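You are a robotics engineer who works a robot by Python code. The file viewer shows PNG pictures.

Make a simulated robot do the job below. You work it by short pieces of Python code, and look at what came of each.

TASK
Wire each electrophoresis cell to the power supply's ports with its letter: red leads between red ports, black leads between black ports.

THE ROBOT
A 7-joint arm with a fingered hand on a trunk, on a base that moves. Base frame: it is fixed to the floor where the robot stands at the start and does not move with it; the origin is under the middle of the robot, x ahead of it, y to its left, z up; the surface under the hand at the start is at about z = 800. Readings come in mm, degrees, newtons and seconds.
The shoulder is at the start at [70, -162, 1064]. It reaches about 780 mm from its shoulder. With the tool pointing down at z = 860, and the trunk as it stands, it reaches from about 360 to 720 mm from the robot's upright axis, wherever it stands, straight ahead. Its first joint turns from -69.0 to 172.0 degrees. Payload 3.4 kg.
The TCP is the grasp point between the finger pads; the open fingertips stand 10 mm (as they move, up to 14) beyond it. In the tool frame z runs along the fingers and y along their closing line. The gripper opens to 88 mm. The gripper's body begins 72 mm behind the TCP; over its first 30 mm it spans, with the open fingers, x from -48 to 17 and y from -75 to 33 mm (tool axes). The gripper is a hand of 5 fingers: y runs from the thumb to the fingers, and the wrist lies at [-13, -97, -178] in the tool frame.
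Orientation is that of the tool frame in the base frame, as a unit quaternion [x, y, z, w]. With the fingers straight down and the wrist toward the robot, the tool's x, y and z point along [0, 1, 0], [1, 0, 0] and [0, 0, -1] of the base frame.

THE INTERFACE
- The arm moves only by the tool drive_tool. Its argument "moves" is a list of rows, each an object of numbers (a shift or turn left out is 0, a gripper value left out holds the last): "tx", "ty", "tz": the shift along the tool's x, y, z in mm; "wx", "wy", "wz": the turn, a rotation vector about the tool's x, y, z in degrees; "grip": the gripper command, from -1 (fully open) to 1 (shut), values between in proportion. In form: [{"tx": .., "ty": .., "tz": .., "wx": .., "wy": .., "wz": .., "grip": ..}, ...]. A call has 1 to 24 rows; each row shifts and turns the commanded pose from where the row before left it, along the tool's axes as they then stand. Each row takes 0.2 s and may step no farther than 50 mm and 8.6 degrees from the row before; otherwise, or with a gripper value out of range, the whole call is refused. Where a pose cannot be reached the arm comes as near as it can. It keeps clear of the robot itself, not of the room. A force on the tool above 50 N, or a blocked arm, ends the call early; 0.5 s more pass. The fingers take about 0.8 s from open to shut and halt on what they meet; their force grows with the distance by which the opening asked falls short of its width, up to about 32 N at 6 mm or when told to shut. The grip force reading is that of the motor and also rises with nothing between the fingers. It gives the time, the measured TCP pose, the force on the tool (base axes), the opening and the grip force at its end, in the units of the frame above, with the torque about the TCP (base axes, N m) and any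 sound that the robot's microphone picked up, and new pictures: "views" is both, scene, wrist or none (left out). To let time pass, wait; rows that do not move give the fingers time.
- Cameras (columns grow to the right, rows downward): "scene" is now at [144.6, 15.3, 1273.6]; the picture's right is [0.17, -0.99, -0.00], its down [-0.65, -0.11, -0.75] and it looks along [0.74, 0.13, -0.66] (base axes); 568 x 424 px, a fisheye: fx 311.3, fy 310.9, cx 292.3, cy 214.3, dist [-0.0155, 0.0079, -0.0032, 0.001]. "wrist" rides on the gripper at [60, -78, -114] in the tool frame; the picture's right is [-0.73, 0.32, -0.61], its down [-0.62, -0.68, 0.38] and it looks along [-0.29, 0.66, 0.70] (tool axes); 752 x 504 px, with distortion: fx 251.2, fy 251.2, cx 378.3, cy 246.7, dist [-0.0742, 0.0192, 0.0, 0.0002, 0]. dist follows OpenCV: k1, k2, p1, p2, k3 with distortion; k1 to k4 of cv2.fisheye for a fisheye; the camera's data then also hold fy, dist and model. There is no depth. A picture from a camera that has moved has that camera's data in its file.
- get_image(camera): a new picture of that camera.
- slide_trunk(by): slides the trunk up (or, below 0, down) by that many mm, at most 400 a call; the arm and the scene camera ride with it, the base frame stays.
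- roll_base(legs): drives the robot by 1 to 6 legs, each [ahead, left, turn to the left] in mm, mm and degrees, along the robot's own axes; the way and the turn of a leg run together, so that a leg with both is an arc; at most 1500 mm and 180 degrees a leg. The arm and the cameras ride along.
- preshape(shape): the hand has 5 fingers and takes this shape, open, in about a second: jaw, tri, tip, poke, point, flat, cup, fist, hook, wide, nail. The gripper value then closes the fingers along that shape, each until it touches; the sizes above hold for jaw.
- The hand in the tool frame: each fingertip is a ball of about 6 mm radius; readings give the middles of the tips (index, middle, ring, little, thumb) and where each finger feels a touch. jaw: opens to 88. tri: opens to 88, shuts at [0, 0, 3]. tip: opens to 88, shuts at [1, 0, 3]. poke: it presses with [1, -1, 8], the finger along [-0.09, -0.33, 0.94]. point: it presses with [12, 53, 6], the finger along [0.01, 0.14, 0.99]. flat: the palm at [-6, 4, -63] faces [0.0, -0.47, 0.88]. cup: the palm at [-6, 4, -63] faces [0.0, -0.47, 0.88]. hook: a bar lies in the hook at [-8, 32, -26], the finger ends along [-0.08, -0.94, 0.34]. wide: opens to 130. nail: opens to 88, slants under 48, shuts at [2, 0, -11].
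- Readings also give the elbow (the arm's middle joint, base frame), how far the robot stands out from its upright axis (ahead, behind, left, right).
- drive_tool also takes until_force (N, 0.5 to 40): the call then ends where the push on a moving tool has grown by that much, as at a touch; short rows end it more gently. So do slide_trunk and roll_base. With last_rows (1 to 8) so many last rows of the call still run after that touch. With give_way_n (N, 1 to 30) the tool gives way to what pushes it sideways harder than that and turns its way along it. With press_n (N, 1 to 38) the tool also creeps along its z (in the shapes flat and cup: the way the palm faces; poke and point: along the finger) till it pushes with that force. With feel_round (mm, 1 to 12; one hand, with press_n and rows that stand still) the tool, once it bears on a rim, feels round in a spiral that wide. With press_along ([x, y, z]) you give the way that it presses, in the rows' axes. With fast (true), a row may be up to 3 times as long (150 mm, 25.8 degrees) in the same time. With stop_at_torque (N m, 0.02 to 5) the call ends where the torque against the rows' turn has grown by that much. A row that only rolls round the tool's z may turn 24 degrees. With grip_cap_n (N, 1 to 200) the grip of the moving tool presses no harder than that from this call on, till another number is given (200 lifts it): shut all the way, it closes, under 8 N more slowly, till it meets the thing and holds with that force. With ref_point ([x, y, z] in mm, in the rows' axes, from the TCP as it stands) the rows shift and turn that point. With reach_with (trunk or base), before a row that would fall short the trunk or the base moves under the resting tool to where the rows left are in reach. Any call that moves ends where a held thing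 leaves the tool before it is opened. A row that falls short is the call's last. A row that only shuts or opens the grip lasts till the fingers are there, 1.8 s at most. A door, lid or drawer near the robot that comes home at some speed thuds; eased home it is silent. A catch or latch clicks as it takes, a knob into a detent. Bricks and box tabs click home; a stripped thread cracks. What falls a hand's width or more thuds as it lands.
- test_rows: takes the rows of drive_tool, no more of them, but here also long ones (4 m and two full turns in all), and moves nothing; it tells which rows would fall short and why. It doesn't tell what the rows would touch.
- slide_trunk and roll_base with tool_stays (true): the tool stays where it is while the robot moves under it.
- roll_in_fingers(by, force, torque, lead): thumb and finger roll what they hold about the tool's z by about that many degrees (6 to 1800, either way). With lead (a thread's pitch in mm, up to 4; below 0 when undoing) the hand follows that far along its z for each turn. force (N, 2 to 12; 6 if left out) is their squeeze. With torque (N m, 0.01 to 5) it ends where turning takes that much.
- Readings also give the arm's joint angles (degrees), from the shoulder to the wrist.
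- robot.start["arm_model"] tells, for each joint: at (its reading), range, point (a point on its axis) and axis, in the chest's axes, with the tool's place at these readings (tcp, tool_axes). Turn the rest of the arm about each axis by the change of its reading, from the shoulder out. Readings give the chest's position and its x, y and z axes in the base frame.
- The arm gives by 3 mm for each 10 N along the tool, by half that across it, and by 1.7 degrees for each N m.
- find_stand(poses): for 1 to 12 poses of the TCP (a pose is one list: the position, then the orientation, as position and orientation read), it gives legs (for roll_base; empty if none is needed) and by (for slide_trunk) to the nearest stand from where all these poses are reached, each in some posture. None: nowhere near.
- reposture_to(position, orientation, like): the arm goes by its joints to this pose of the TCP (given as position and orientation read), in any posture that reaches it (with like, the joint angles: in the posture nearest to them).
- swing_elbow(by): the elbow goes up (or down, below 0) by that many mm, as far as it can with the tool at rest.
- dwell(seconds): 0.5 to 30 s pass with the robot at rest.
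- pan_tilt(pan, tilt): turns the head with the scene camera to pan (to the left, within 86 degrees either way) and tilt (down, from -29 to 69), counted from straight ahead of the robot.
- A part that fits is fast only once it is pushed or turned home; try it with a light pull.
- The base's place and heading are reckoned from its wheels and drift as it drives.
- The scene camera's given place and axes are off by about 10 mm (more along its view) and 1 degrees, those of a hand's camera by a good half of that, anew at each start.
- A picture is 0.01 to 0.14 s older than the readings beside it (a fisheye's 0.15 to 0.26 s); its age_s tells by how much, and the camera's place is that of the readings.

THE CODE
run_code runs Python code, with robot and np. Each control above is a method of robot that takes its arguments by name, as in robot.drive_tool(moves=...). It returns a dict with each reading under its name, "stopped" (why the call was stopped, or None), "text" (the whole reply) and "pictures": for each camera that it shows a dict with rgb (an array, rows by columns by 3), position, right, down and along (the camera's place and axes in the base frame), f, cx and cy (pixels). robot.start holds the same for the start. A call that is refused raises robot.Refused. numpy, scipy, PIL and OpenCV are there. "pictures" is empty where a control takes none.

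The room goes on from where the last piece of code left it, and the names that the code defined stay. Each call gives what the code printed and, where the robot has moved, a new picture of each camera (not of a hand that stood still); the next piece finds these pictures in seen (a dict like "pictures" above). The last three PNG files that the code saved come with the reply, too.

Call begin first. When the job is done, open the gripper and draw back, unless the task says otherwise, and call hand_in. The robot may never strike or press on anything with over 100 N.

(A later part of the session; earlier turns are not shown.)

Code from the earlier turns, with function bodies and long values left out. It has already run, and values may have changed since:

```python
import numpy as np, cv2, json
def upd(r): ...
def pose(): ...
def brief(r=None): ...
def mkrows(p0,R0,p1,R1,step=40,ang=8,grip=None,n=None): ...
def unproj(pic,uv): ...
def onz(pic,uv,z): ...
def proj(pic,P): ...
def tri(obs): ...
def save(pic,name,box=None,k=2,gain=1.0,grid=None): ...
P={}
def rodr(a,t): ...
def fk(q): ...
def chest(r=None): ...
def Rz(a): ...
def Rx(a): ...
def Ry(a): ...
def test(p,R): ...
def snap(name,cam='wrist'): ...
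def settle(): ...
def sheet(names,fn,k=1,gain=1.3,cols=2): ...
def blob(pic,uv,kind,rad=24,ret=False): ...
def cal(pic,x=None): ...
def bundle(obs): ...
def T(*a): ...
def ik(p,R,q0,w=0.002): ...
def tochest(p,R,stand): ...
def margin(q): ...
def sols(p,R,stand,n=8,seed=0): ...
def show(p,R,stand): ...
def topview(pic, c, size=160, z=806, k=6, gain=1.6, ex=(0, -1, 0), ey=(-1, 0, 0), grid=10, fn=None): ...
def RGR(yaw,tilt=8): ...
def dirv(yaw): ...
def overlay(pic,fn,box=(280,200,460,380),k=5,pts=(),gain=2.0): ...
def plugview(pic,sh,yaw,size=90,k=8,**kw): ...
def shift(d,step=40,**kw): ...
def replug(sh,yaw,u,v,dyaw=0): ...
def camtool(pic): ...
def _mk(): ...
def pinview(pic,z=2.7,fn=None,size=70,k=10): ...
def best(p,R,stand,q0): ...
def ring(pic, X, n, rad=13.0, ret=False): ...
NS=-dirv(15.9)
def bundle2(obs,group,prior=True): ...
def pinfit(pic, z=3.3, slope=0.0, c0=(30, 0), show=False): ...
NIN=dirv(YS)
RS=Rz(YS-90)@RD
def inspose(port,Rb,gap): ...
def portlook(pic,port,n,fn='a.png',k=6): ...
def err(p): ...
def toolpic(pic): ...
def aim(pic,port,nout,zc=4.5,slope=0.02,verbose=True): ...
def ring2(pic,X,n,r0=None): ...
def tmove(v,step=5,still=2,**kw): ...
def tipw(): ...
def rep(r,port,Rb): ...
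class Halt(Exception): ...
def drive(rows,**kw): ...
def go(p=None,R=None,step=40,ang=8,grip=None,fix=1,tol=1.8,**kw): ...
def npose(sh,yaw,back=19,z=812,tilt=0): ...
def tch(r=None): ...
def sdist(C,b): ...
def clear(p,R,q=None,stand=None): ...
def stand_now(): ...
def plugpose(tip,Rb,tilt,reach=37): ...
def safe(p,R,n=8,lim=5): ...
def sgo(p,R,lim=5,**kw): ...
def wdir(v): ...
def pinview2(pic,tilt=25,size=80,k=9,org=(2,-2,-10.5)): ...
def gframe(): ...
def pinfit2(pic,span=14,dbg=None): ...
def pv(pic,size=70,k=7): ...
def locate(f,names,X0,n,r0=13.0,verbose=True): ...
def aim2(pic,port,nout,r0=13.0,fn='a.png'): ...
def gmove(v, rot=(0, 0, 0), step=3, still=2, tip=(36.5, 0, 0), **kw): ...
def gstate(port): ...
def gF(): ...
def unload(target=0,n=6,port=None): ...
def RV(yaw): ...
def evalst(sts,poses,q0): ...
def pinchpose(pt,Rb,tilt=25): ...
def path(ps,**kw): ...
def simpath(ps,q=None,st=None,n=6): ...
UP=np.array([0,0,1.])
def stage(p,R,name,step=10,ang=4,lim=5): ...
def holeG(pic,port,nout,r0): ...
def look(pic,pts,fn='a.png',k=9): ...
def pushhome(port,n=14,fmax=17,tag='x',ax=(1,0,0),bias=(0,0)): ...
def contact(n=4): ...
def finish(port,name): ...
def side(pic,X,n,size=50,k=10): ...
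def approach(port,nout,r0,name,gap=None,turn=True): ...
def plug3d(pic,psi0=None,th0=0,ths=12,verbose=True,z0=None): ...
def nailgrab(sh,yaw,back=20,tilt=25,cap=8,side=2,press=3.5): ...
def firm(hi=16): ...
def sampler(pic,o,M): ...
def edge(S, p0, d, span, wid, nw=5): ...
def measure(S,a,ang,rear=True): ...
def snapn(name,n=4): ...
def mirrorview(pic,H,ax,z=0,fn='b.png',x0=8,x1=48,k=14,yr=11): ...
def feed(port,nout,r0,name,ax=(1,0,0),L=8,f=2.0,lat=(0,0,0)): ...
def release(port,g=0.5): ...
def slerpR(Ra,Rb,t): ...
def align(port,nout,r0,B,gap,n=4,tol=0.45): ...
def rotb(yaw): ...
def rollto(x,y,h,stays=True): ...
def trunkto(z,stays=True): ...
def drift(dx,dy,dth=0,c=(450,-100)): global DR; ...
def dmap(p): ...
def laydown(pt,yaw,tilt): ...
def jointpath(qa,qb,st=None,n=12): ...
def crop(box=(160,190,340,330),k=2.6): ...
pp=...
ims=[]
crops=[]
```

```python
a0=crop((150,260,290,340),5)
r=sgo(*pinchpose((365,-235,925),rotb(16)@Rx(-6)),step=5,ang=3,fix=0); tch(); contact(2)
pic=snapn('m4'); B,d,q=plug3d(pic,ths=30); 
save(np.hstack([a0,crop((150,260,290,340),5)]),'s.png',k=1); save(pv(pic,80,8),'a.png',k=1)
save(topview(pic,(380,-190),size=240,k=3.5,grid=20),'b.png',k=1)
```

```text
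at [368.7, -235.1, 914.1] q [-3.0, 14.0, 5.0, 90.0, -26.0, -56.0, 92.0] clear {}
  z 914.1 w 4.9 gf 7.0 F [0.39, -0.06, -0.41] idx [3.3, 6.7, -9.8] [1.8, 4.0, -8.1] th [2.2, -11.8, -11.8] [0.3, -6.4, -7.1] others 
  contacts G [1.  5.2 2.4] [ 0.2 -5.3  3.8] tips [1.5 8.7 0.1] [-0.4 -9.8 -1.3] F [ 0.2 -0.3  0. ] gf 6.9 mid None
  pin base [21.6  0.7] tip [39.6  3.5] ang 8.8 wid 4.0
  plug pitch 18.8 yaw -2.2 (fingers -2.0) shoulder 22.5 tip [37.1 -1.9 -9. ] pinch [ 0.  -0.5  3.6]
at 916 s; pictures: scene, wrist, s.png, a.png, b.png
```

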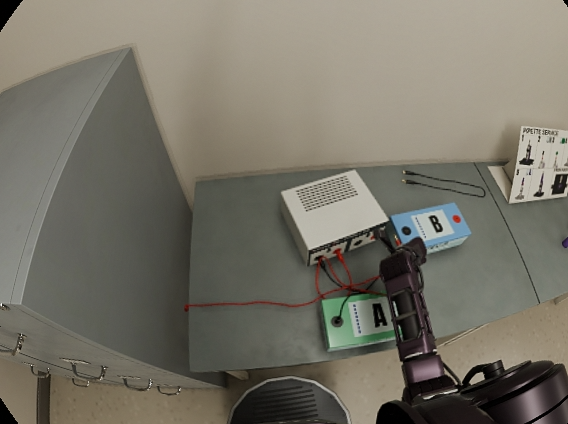

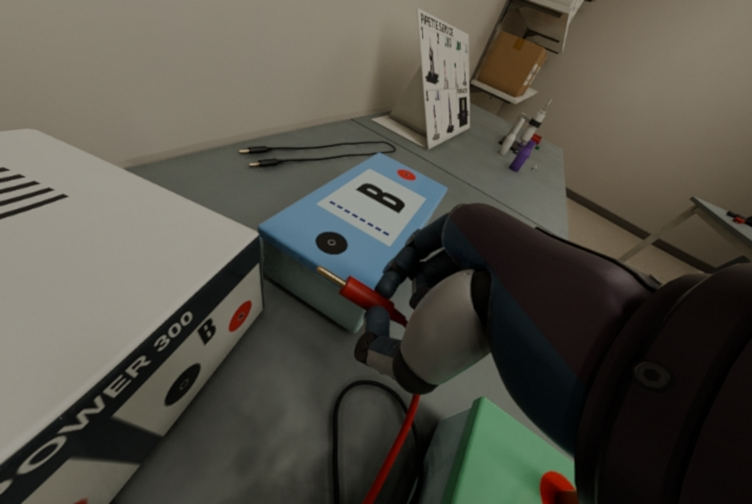

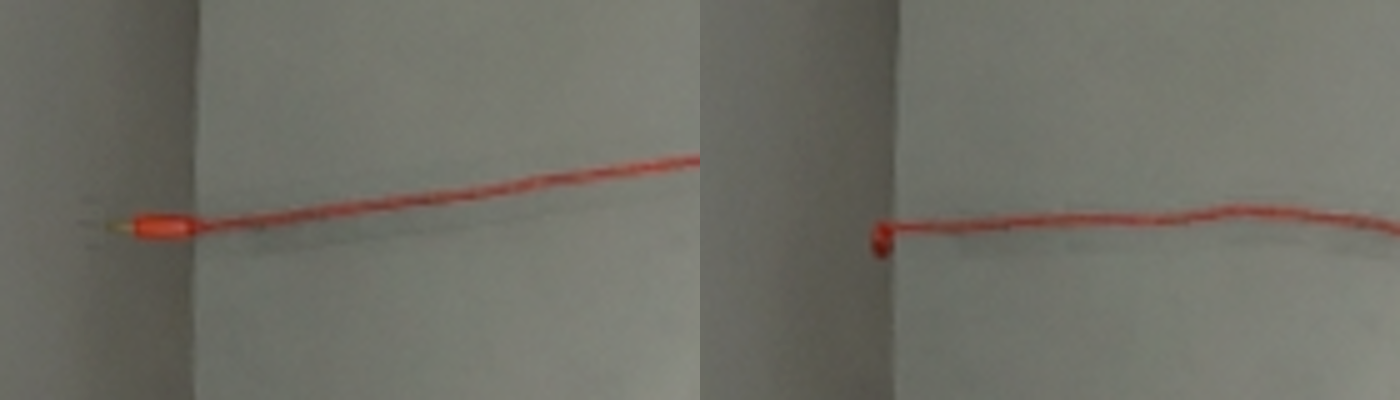

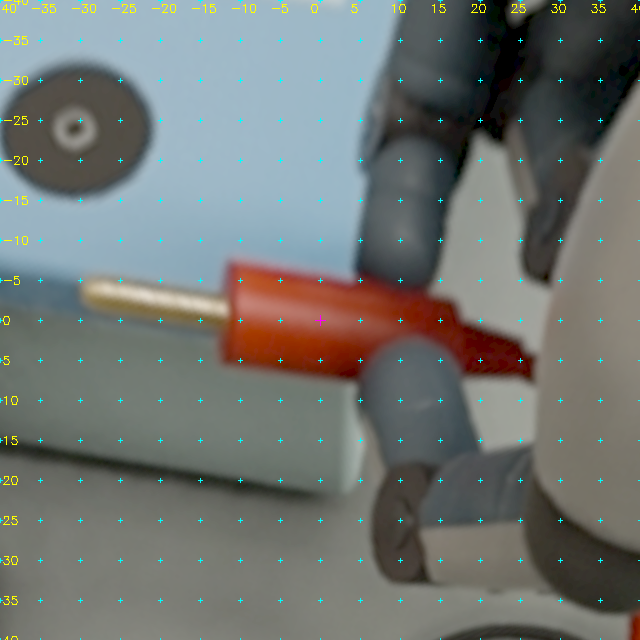

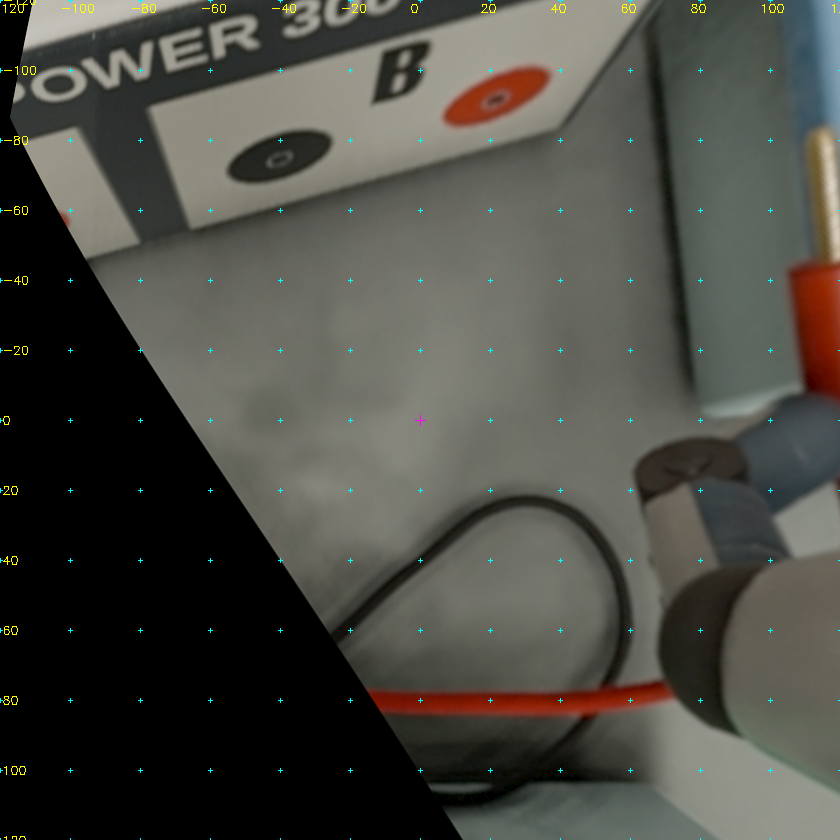

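```python
drift(-1,-5)
pp=[pinchpose((385,-190,900),rotb(16),15),pinchpose((388,-185,830),rotb(16),8),pinchpose((388,-185,810),rotb(16),8)]
simpath(pp); simpath([pinchpose((388,-185,806),rotb(16),25)])
sgo(*pp[0],step=6,ang=3,fix=0); tch(); sgo(*pp[1],step=6,ang=3,fix=0); tch(); a1=pv(snap('m5'),80,6)
laydown((388,-185),16,8)
yaw=16; sh=np.array([388,-185,806.2])+22*dirv(16)
sgo(*npose(sh,yaw,21,835,25),step=6,ang=4); pic=snap('rb9'); save(np.hstack([a1,plugview(pic,sh,yaw,size=80,k=6)]),'a.png',k=1); save(crop((150,200,430,360),4),'s.png',k=1)
```

```text
[ 386.3 -191.7  889.3] [6, 10, 2, 81, -25, -66, 87] margin 15 {}
   [ 388.1 -187.1  819.3] [15, 9, -1, 54, -31, -58, 94] margin 16 {'B': (29, 1), 'PS': (20, 22), 'table': (26, 13)}
   [ 388.1 -187.1  799.3] [18, 8, -2, 45, -33, -52, 99] margin 24 {'PS': (4, 22), 'table': (6, 13)}
   [ 391.1 -186.2  795.6] [11, 8, 3, 50, -41, -36, 112] margin 28 {'B': (14, 1), 'A': (7, 19), 'table': (1, 13)}
at [386.6, -195.3, 891.3] q [6.0, 10.0, 2.0, 81.0, -24.0, -67.0, 86.0] clear {}
  z 891.3 w 4.6 gf 7.4 F [-0.01, 0.12, -0.5] idx [3.3, 6.7, -9.8] [2.7, 2.8, -8.7] th [3.0, -11.6, -12.0] [1.2, -6.3, -7.6] others 
at [388.5, -184.0, 818.9] q [16.0, 12.0, -8.0, 54.0, -26.0, -59.0, 98.0] clear {'B': (28, 1), 'PS': (20, 22)}
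  z 818.9 w 5.0 gf 7.3 F [0.02, 0.18, -0.54] idx [3.3, 6.7, -9.8] [3.6, 3.2, -8.2] th [3.0, -11.6, -12.0] [1.6, -7.0, -6.9] others 
at [388.7, -188.3, 804.3] q [18.0, 11.0, -9.0, 47.0, -28.0, -55.0, 101.0] clear {'PS': (7, 22)}
  [stop] stopped in row 6: the force on the tool changed by as much as was asked; the commanded pose now lies on the row's line, as far along as the tool got
  z 797.1 w 4.8 gf 6.8 F [-0.6, -0.7, 0.4] idx [3.3, 6.7, -9.8] [3.2, 2.7, -9.4] th [3.0, -11.6, -12.0] [0.6, -7.4, -6.8] others 
  z 796.9 w 23.7 gf 0.0 F [0.34, 0.0, 0.58] idx [2.3, 16.5, -11.5] None th [1.8, -17.8, -12.5] None others 
  z 822.0 w 23.5 gf 0.0 F [-0.12, 0.14, -0.16] idx [2.3, 16.5, -11.5] None th [1.8, -17.8, -12.5] None others 
at [391.4, -185.1, 823.2] q [7.0, 12.0, -5.0, 62.0, -31.0, -46.0, 109.0] clear {'PS': (25, 22), 'A': (24, 16)}
at 931 s; pictures: scene, wrist, a.png, s.png
```

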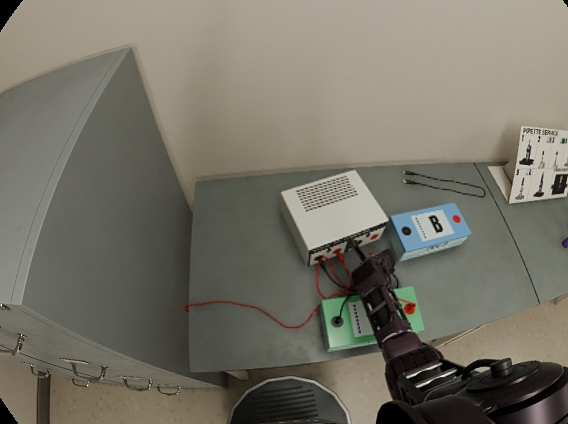

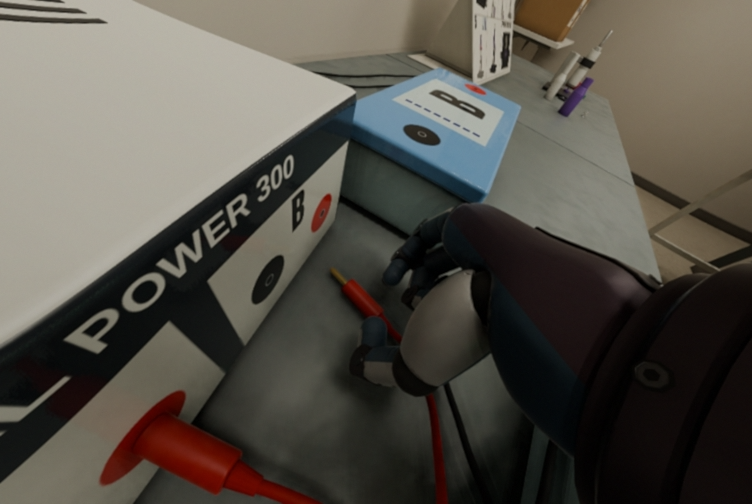

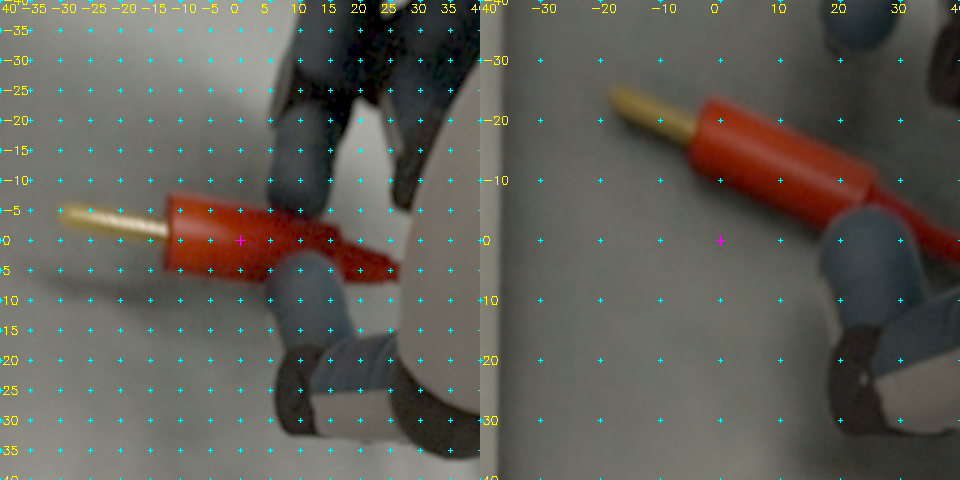

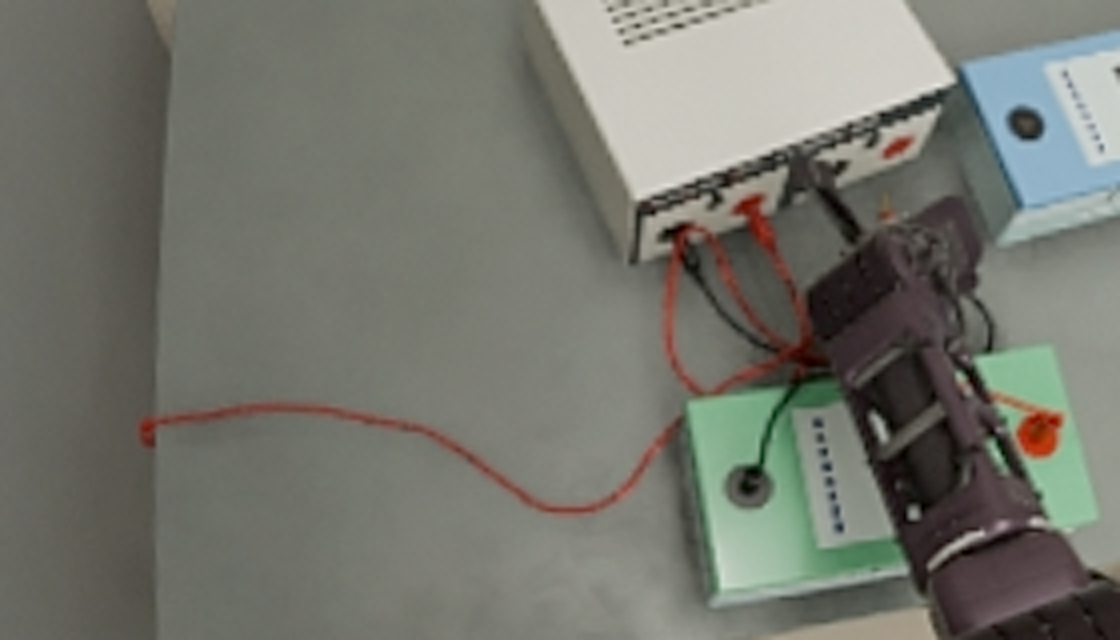

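```python
sh,yaw=replug(sh,yaw,-3.5,-17.5,-24.5); print(sh,yaw)
simpath([npose(sh,yaw,21,830,25),npose(sh,yaw,21,805,25)])
sgo(*npose(sh,yaw,21,833,25),step=6,ang=4,until_force=4); pic=snap('rb10'); plugview(pic,sh,yaw,fn='a.png')
```

```text
[ 417.3 -194.8  806.2] -8.5
   [ 399.4 -192.1  819.2] [18, 5, -1, 46, -44, -58, 132] margin 23 {'A': (25, 16), 'B': (28, 1), 'table': (25, 13), 'PS': (24, 22)}
   [ 399.4 -192.1  794.2] [25, 5, -3, 29, -49, -50, 143] margin 24 {'PS': (2, 22), 'B': (28, 1), 'table': (0, 13), 'A': (27, 17)}
at [398.1, -192.7, 822.5] q [18.0, 5.0, 1.0, 48.0, -45.0, -58.0, 130.0] clear {'A': (25, 16), 'B': (28, 1), 'PS': (27, 22)}
at 934 s; pictures: scene, wrist, a.png
```

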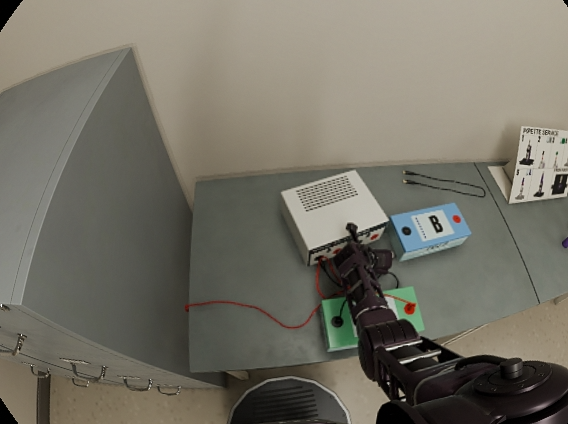

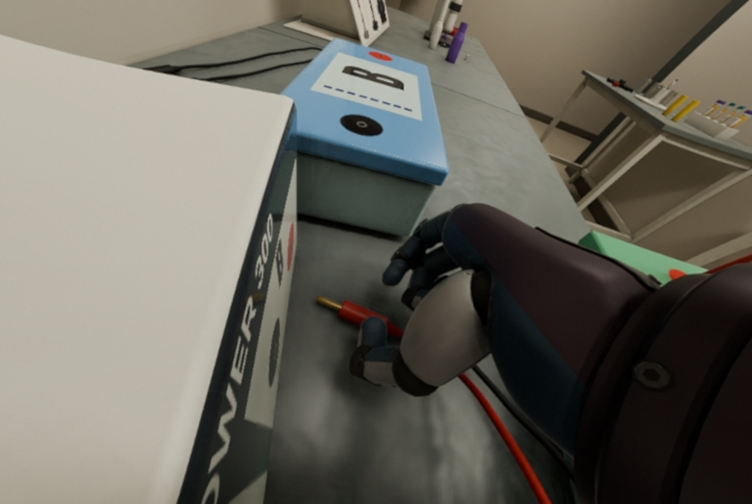

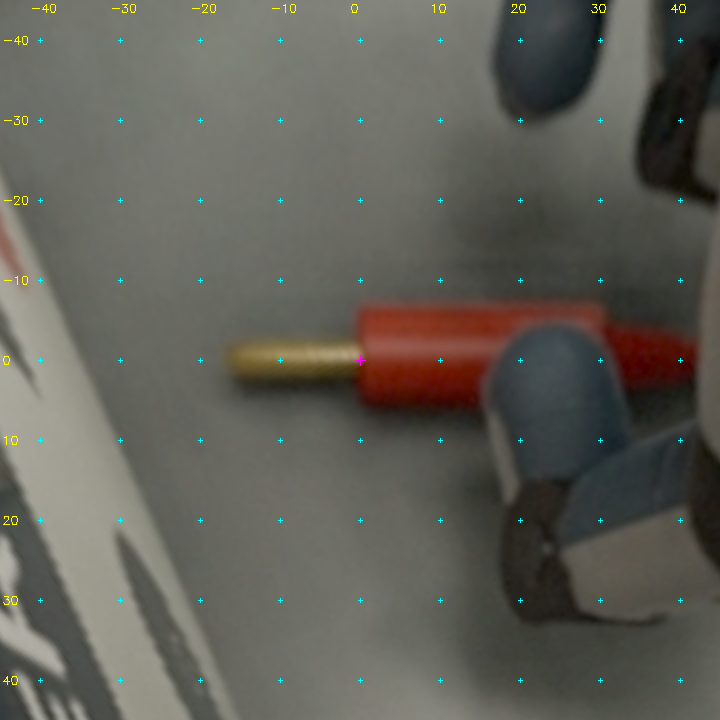

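```python
sh,yaw=replug(sh,yaw,0.2,-0.3,0); pc=sh-20.5*dirv(yaw); yaw+=7; sh=pc+20.5*dirv(yaw)
simpath([npose(sh,yaw,20.5,805,25)])
sgo(*npose(sh,yaw,20.5,828,25),step=6,ang=4,until_force=4)
nailgrab(sh,yaw,back=20.5); firm(); contact()
pic=snapn('g2'); B,d,q=plug3d(pic); save(np.hstack([pv(P['g0']),pv(pic)]),'a.png',k=1)
```

```text
[ 399.7 -192.1  794.2] [20, 6, -2, 36, -47, -47, 134] margin 25 {'PS': (9, 22), 'B': (26, 1), 'table': (0, 13), 'A': (26, 17)}
at [399.7, -191.2, 817.8] q [15.0, 6.0, -0.0, 50.0, -43.0, -53.0, 126.0] clear {'PS': (26, 22), 'B': (26, 1)}
  z 803.8 w 23.5 gf 0.1 F [0.0, 0.01, -0.14] idx [2.3, 16.5, -11.5] None th [1.8, -17.8, -12.5] None others 
  [stop] stopped in row 8: the force on the tool changed by as much as was asked; the commanded pose now lies on the row's line, as far along as the tool got
  z 796.1 w 23.5 gf 0.1 F [0.4, 0.1, 0.1] idx [2.3, 16.5, -11.5] None th [1.8, -17.8, -12.5] None others 
  z 796.8 w 22.8 gf 0.1 F [-0.6, 0.53, 2.72] idx [2.3, 16.5, -11.5] [-2.7, 12.6, -4.7] th [1.8, -17.8, -12.5] [-1.2, -17.6, -5.8] others 
  z 794.8 w 8.0 gf 5.0 F [-0.05, -0.03, 2.87] idx [2.9, 8.3, -10.8] [3.0, 6.0, -8.7] th [2.5, -12.3, -11.3] [1.2, -8.7, -10.2] others 
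  z 803.3 w 7.3 gf 3.1 F [0.15, 0.05, 0.14] idx [2.3, 7.9, -10.8] [2.9, 4.2, -10.0] th [2.1, -12.9, -12.3] [2.3, -8.3, -10.8] others 
  z 803.2 w 7.3 gf 3.9 F [0.12, -0.04, -0.08] idx [2.3, 7.9, -10.8] [2.7, 4.2, -10.1] th [1.7, -11.6, -12.7] [0.9, -8.0, -11.0] others 
  z 803.2 w 5.4 gf 7.2 F [0.05, 0.09, -0.13] idx [2.3, 7.9, -10.8] [3.5, 4.1, -9.3] th [1.7, -11.6, -12.7] [2.8, -8.1, -11.2] others 
  contacts G [1.7 6.1 0.9] [-0.4 -6.  -0.4] tips [ 0.1  9.9 -0.4] [-1.2 -9.6 -1.9] F [ 0.1  0.5 -0. ] gf 7.8 mid None
  pin base [19.9 -0.3] tip [35.5 -0.1] ang 0.5 wid 4.2
  plug pitch -3.9 yaw 1.9 (fingers -0.4) shoulder 19.9 tip [36.5  1.4  3. ] pinch [0.  0.2 0.5]
at 948 s; pictures: scene, wrist, a.png
```

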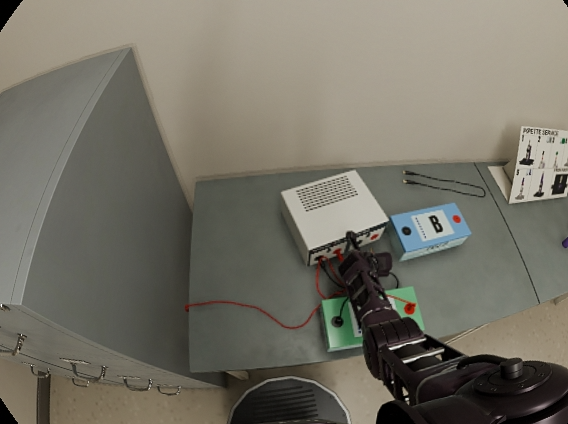

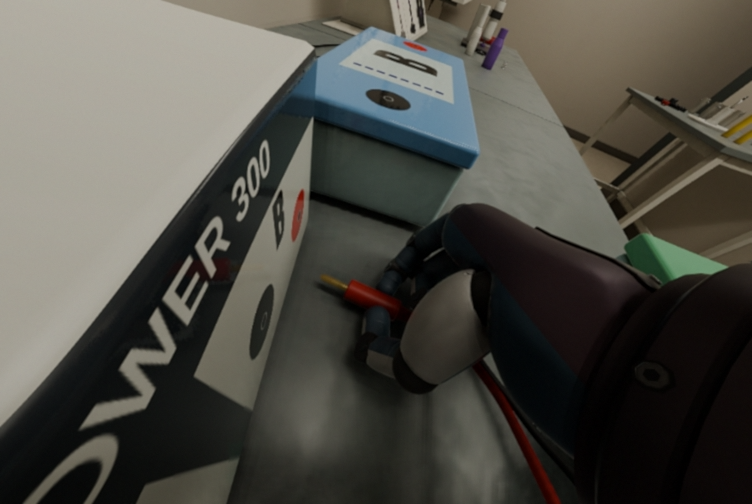

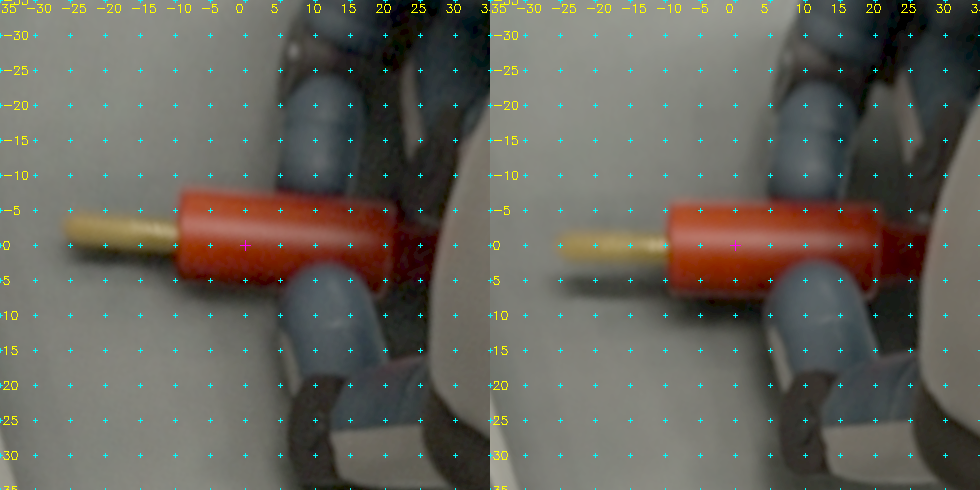

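```python
SBr=dmap((455,-195.5,841.5)); SBk=dmap((441,-143.5,841.3))
SBr=locate('SBr',['m0','m1','m2','m3','m4','m5','rb9'],SBr,NS,13.0)
SBk=locate('SBk',['m0','m1','m2','m3','m4','m5','rb9'],SBk,NS,13.0)
LEFT=np.cross(UP,NIN)
for roll in (0,-8,-12,-16):
    print(roll,[clear(*pinchpose(SBr+g*NS,RS@Rx(roll))) for g in (19,40,56)])
q=pinchpose(SBr+58*NS+10*LEFT,RS@Rx(-12)); simpath([q])
sgo(*q,step=5,ang=3,until_force=4); tch()
pic=snapn('sb0'); B,d,qq=plug3d(pic); H,ax=holeG(pic,SBr,NS,13.0)
save(np.hstack([look(pic,[H,B,B+ax*((H-B)@ax)],None,k=8),pv(pic,80,8)]),'a.png',k=1)
```

```text
skip m5 10.86 0.28
SBr [ 452.4 -203.1  842.7] d [-1.6 -2.6  1.2] [0.1, 0.4, 0.3, 0.7, 1.0, 0.9]
  skip m5 11.87 0.16
SBk [ 437.9 -151.2  843.2] d [-2.1 -2.7  1.9] [0.2, 0.5, 0.4, 0.7, 1.0, 0.9]
0 [{'PS': (17, 13), 'B': (1, 1)}, {'B': (-2, 1)}, {'B': (-5, 1)}]
-8 [{'PS': (17, 13), 'B': (5, 1)}, {'B': (2, 1)}, {'A': (30, 19), 'B': (-1, 1)}]
-12 [{'PS': (17, 13), 'B': (7, 1)}, {'B': (4, 1)}, {'A': (25, 19), 'B': (1, 1)}]
-16 [{'PS': (13, 22), 'B': (9, 1), 'table': (29, 13)}, {'PS': (26, 22), 'B': (6, 1), 'table': (29, 13)}, {'A': (21, 19), 'B': (4, 1), 'table': (29, 13)}]
   [ 397.6 -212.6  833. ] [8, 12, -6, 58, -49, -45, 122] margin 30 {'PS': (20, 22), 'A': (22, 19), 'B': (11, 1), 'table': (13, 13)}
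at [397.5, -213.7, 831.6] q [8.0, 12.0, -6.0, 57.0, -50.0, -45.0, 121.0] clear {'PS': (19, 22), 'A': (22, 19), 'B': (11, 1)}
  z 831.6 w 5.4 gf 7.3 F [-0.07, 0.19, -0.13] idx [2.3, 7.9, -10.8] [3.2, 3.4, -8.9] th [1.7, -11.6, -12.7] [2.4, -8.4, -10.7] others 
  pin base [19.9 -0. ] tip [35.6  0.2] ang 0.9 wid 4.2
  plug pitch -2.4 yaw 2.6 (fingers -0.4) shoulder 19.8 tip [36.5  1.2  1.8] pinch [ 0.  -0.4  0.3]
  hole [57.2  7.2  2.1] by pose [58.3  9.2  0.5] rad 12.72 e 0.11 axis [1.0, 0.002, -0.001]
at 950 s; pictures: scene, wrist, a.png
```

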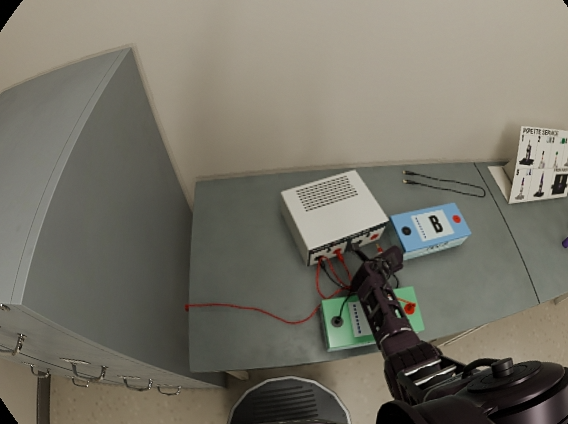

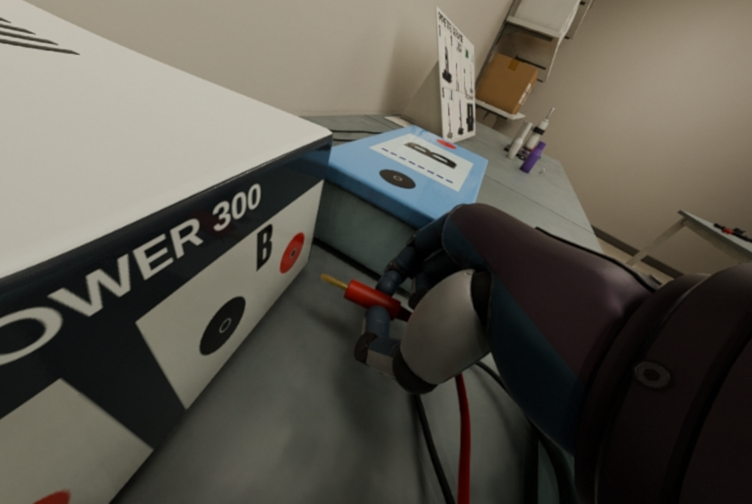

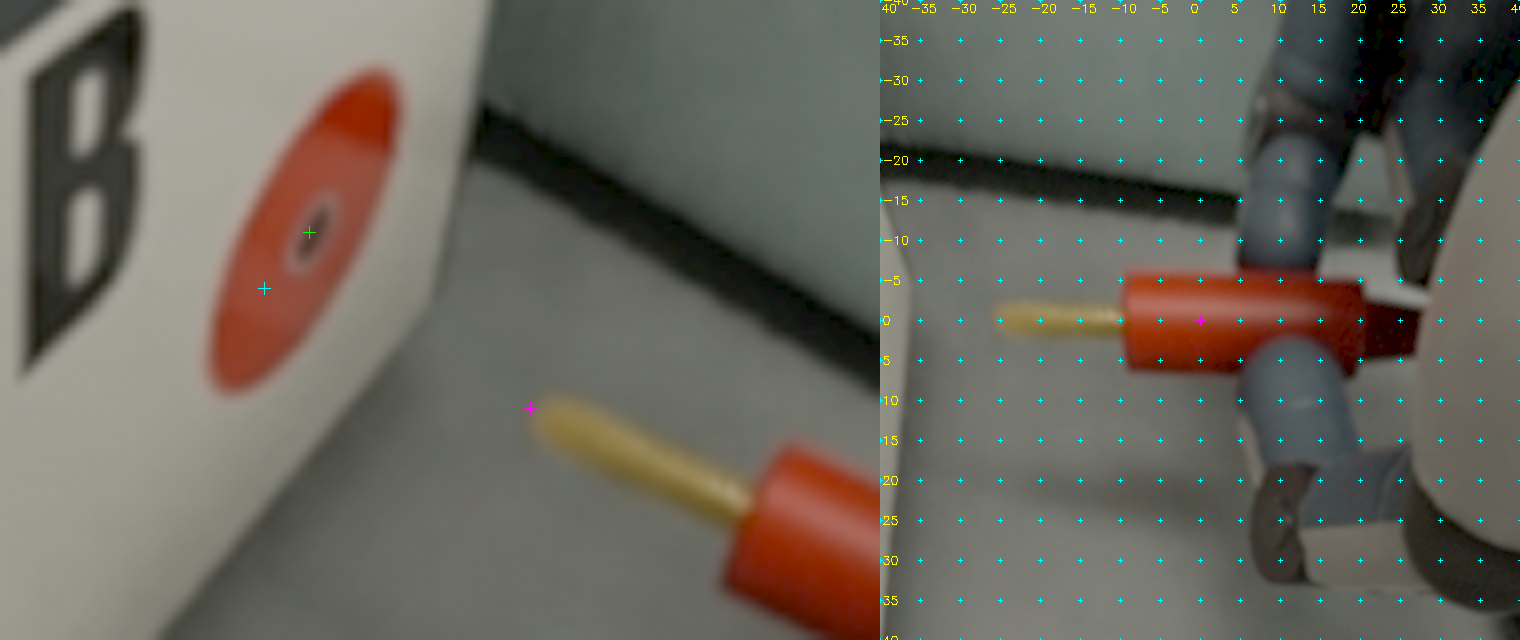

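```python
B=np.array([36.3,0.6,0.6])
gmove([12,2,1],step=2,until_force=3); tch()
pic=snapn('sb1',2); H,ax=holeG(pic,SBr,NS,13.0)
gmove(H-B-4*ax,step=1.5,until_force=3); tch()
pic=snapn('sb2',8); B2,d,qq=plug3d(pic); H,ax=holeG(pic,SBr,NS,13.0); contact(2)
save(np.hstack([look(pic,[H,B,B+ax*((H-B)@ax)],None,k=8),pv(pic,80,8)]),'a.png',k=1)
mirrorview(pic,H,ax,z=H[2])
```

```text
z 833.3 w 5.5 gf 7.0 F [-0.05, 0.03, -0.06] idx [4.4, 6.9, -9.7] [3.3, 3.8, -9.4] th [1.7, -11.6, -10.6] [1.7, -7.6, -10.6] others 
  hole [44.7  5.   2.1] by pose [45.9  5.5  1.4] rad 12.75 e 0.09 axis [1.0, 0.002, -0.001]
  z 833.5 w 5.2 gf 7.1 F [0.01, 0.36, 0.04] idx [4.4, 6.9, -9.7] [5.0, 4.8, -8.9] th [2.8, -12.1, -10.1] [3.5, -7.9, -10.4] others 
  pin base [20.5 -0.5] tip [37.3 -0.2] ang 1.0 wid 4.2
  plug pitch 1.4 yaw -1.1 (fingers -1.3) shoulder 20.5 tip [37.1 -0.8 -0.9] pinch [ 0.  -0.1 -0. ]
  hole [40.6  0.3  1. ] by pose [42.2  0.4  0.5] rad 12.80 e 0.12 axis [1.0, 0.002, -0.001]
  contacts G [4.1 6.  1.4] [ 1.1 -5.5  0. ] tips [ 2.5  8.9 -0.3] [  0.9 -10.1   0. ] F [-0.  -0.1  0.2] gf 7.7 mid None
at 955 s; pictures: scene, wrist, a.png, b.png
```

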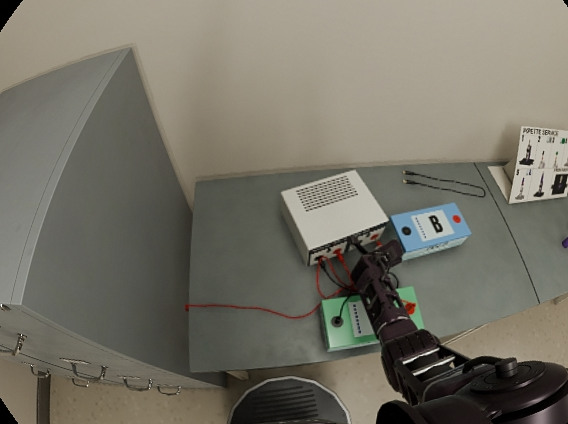

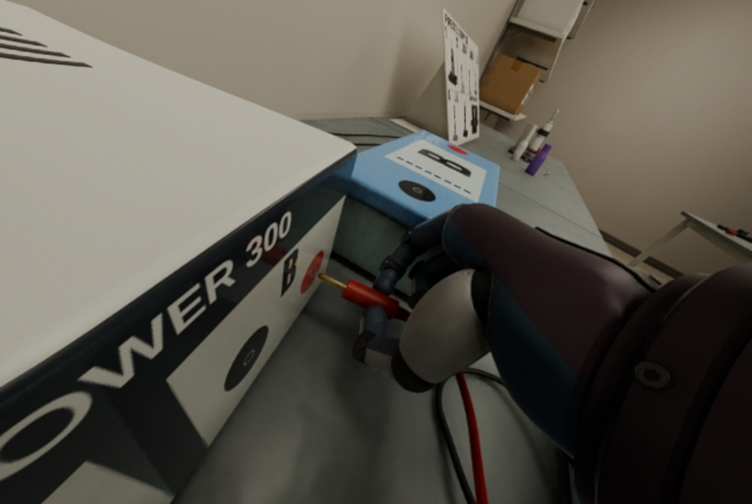

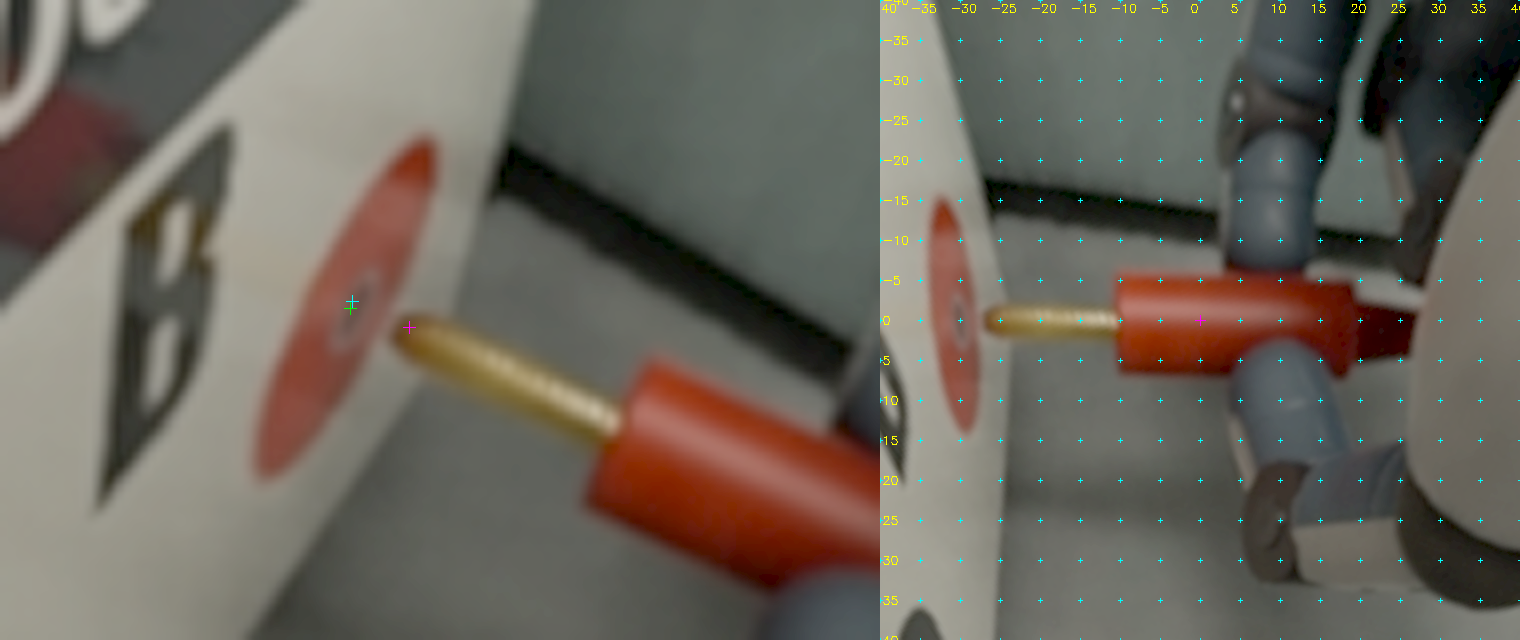

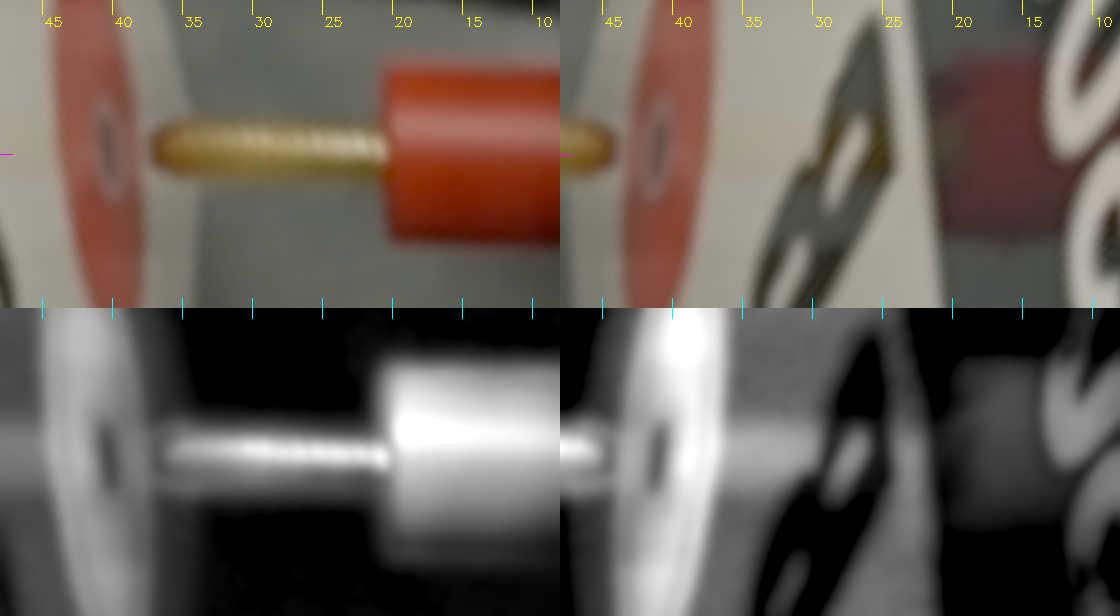

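```python
B=np.array([37.1,0.15,0.3])
H,ax=align(SBr,NS,13.0,B,2.8)
H=feed(SBr,NS,13.0,'sb3',ax,L=7)
```

```text
hole [40.8  0.5  0.9] by pose [42.4  0.5  0.5] rad 12.80 e 0.10 axis [1.0, 0.002, -0.001]
  hole [39.3  0.4  0.3] by pose [40.2  0.6 -0.1] rad 12.86 e 0.12 axis [1.0, 0.002, -0.001]
  off [ 2.2  0.2 -0. ]
  [stop] stopped in row 7: the force on the tool changed by as much as was asked; the commanded pose now lies on the row's line, as far along as the tool got
  depth(pose) -2.3 F(along,across,down) [-0.3  0.1 -0. ] gf 7.2 w 5.2 [[3.1, 3.8, -9.7], [3.3, -7.6, -11.0]] []
  hole [37.1 -0.1 -0.4] by pose [38.8  1.  -1.5] rad 12.73 e 0.12 axis [1.0, 0.002, -0.001]
at 958 s; pictures: scene, wrist, a.png
```

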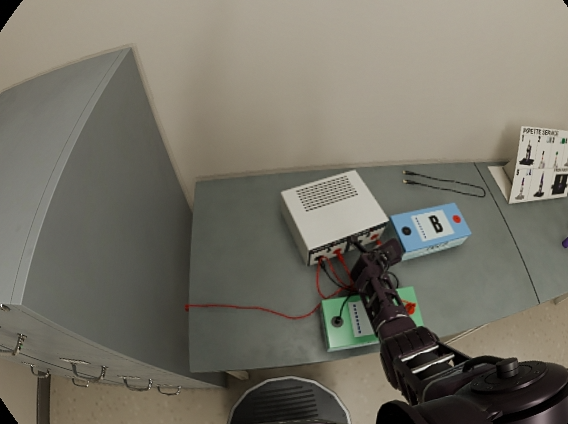

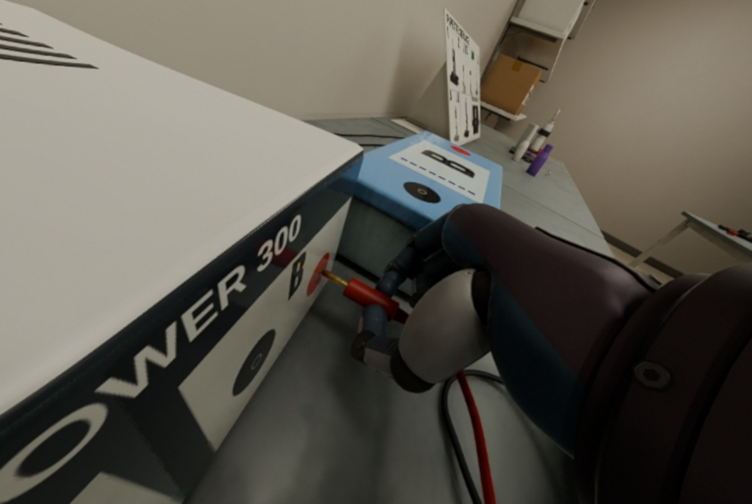

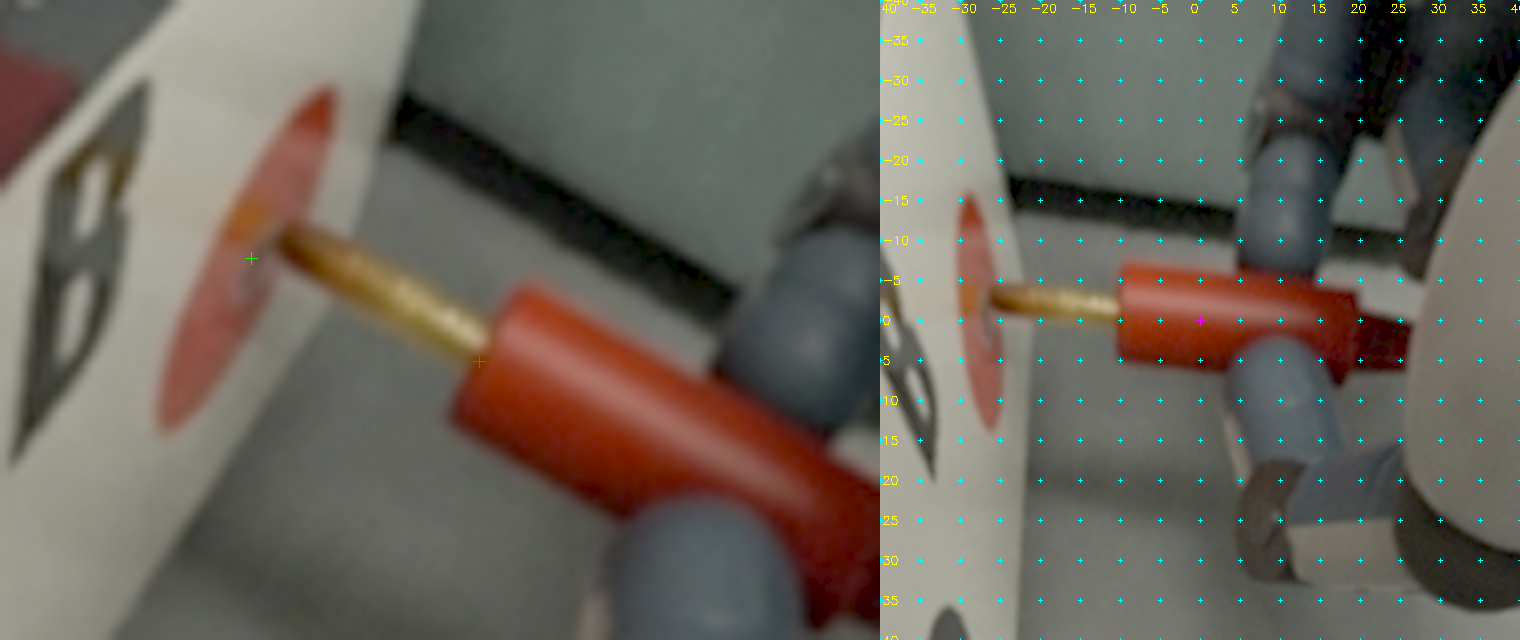

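```python
pic=snapn('sb3',8); H,ax=holeG(pic,SBr,NS,13.0); mirrorview(pic,H,ax,z=0,fn='c.png',x0=14,x1=44,k=20,yr=9); contact(2)
gmove([-8,0,0],step=1.5,still=3); tch()
pic=snapn('sb4',8); B2,d,qq=plug3d(pic); H,ax=holeG(pic,SBr,NS,13.0); contact(2)
save(np.hstack([look(pic,[H],None,k=8),pv(pic,80,8)]),'a.png',k=1)
mirrorview(pic,H,ax,z=0,x0=14,x1=44,k=20,yr=9)
```

```text
hole [37.1 -0.2 -0.4] by pose [38.8  1.  -1.5] rad 12.74 e 0.12 axis [1.0, 0.002, -0.001]
  contacts G [1.6 6.1 0.6] [ 0.1 -6.1 -0.5] tips [ 1.2  8.6 -0. ] [ 0.8 -9.6 -1.1] F [ 0.3  0.2 -0.1] gf 7.2 mid None
  z 833.0 w 5.3 gf 7.7 F [0.08, 0.06, -0.07] idx [3.1, 6.6, -10.0] [3.1, 4.1, -9.4] th [3.2, -11.6, -11.1] [2.1, -8.3, -10.8] others 
  pin base [19.8 -0.3] tip [35.5  0. ] ang 1.1 wid 4.3
  plug pitch -5.2 yaw 3.6 (fingers 2.6) shoulder 20.0 tip [36.5  1.9  3.5] pinch [ 0.  -0.3  0.2]
  hole [45.1  0.3  0.3] by pose [45.4  0.6  0.1] rad 12.85 e 0.12 axis [1.0, 0.002, -0.001]
  contacts G [1.6 5.7 1.2] [-0.1 -5.9  0.3] tips [ 1.2  8.6 -0. ] [ 0.8 -9.6 -1.1] F [ 0.   0.  -0.5] gf 7.1 mid None
at 962 s; pictures: scene, wrist, c.png, a.png, b.png
```

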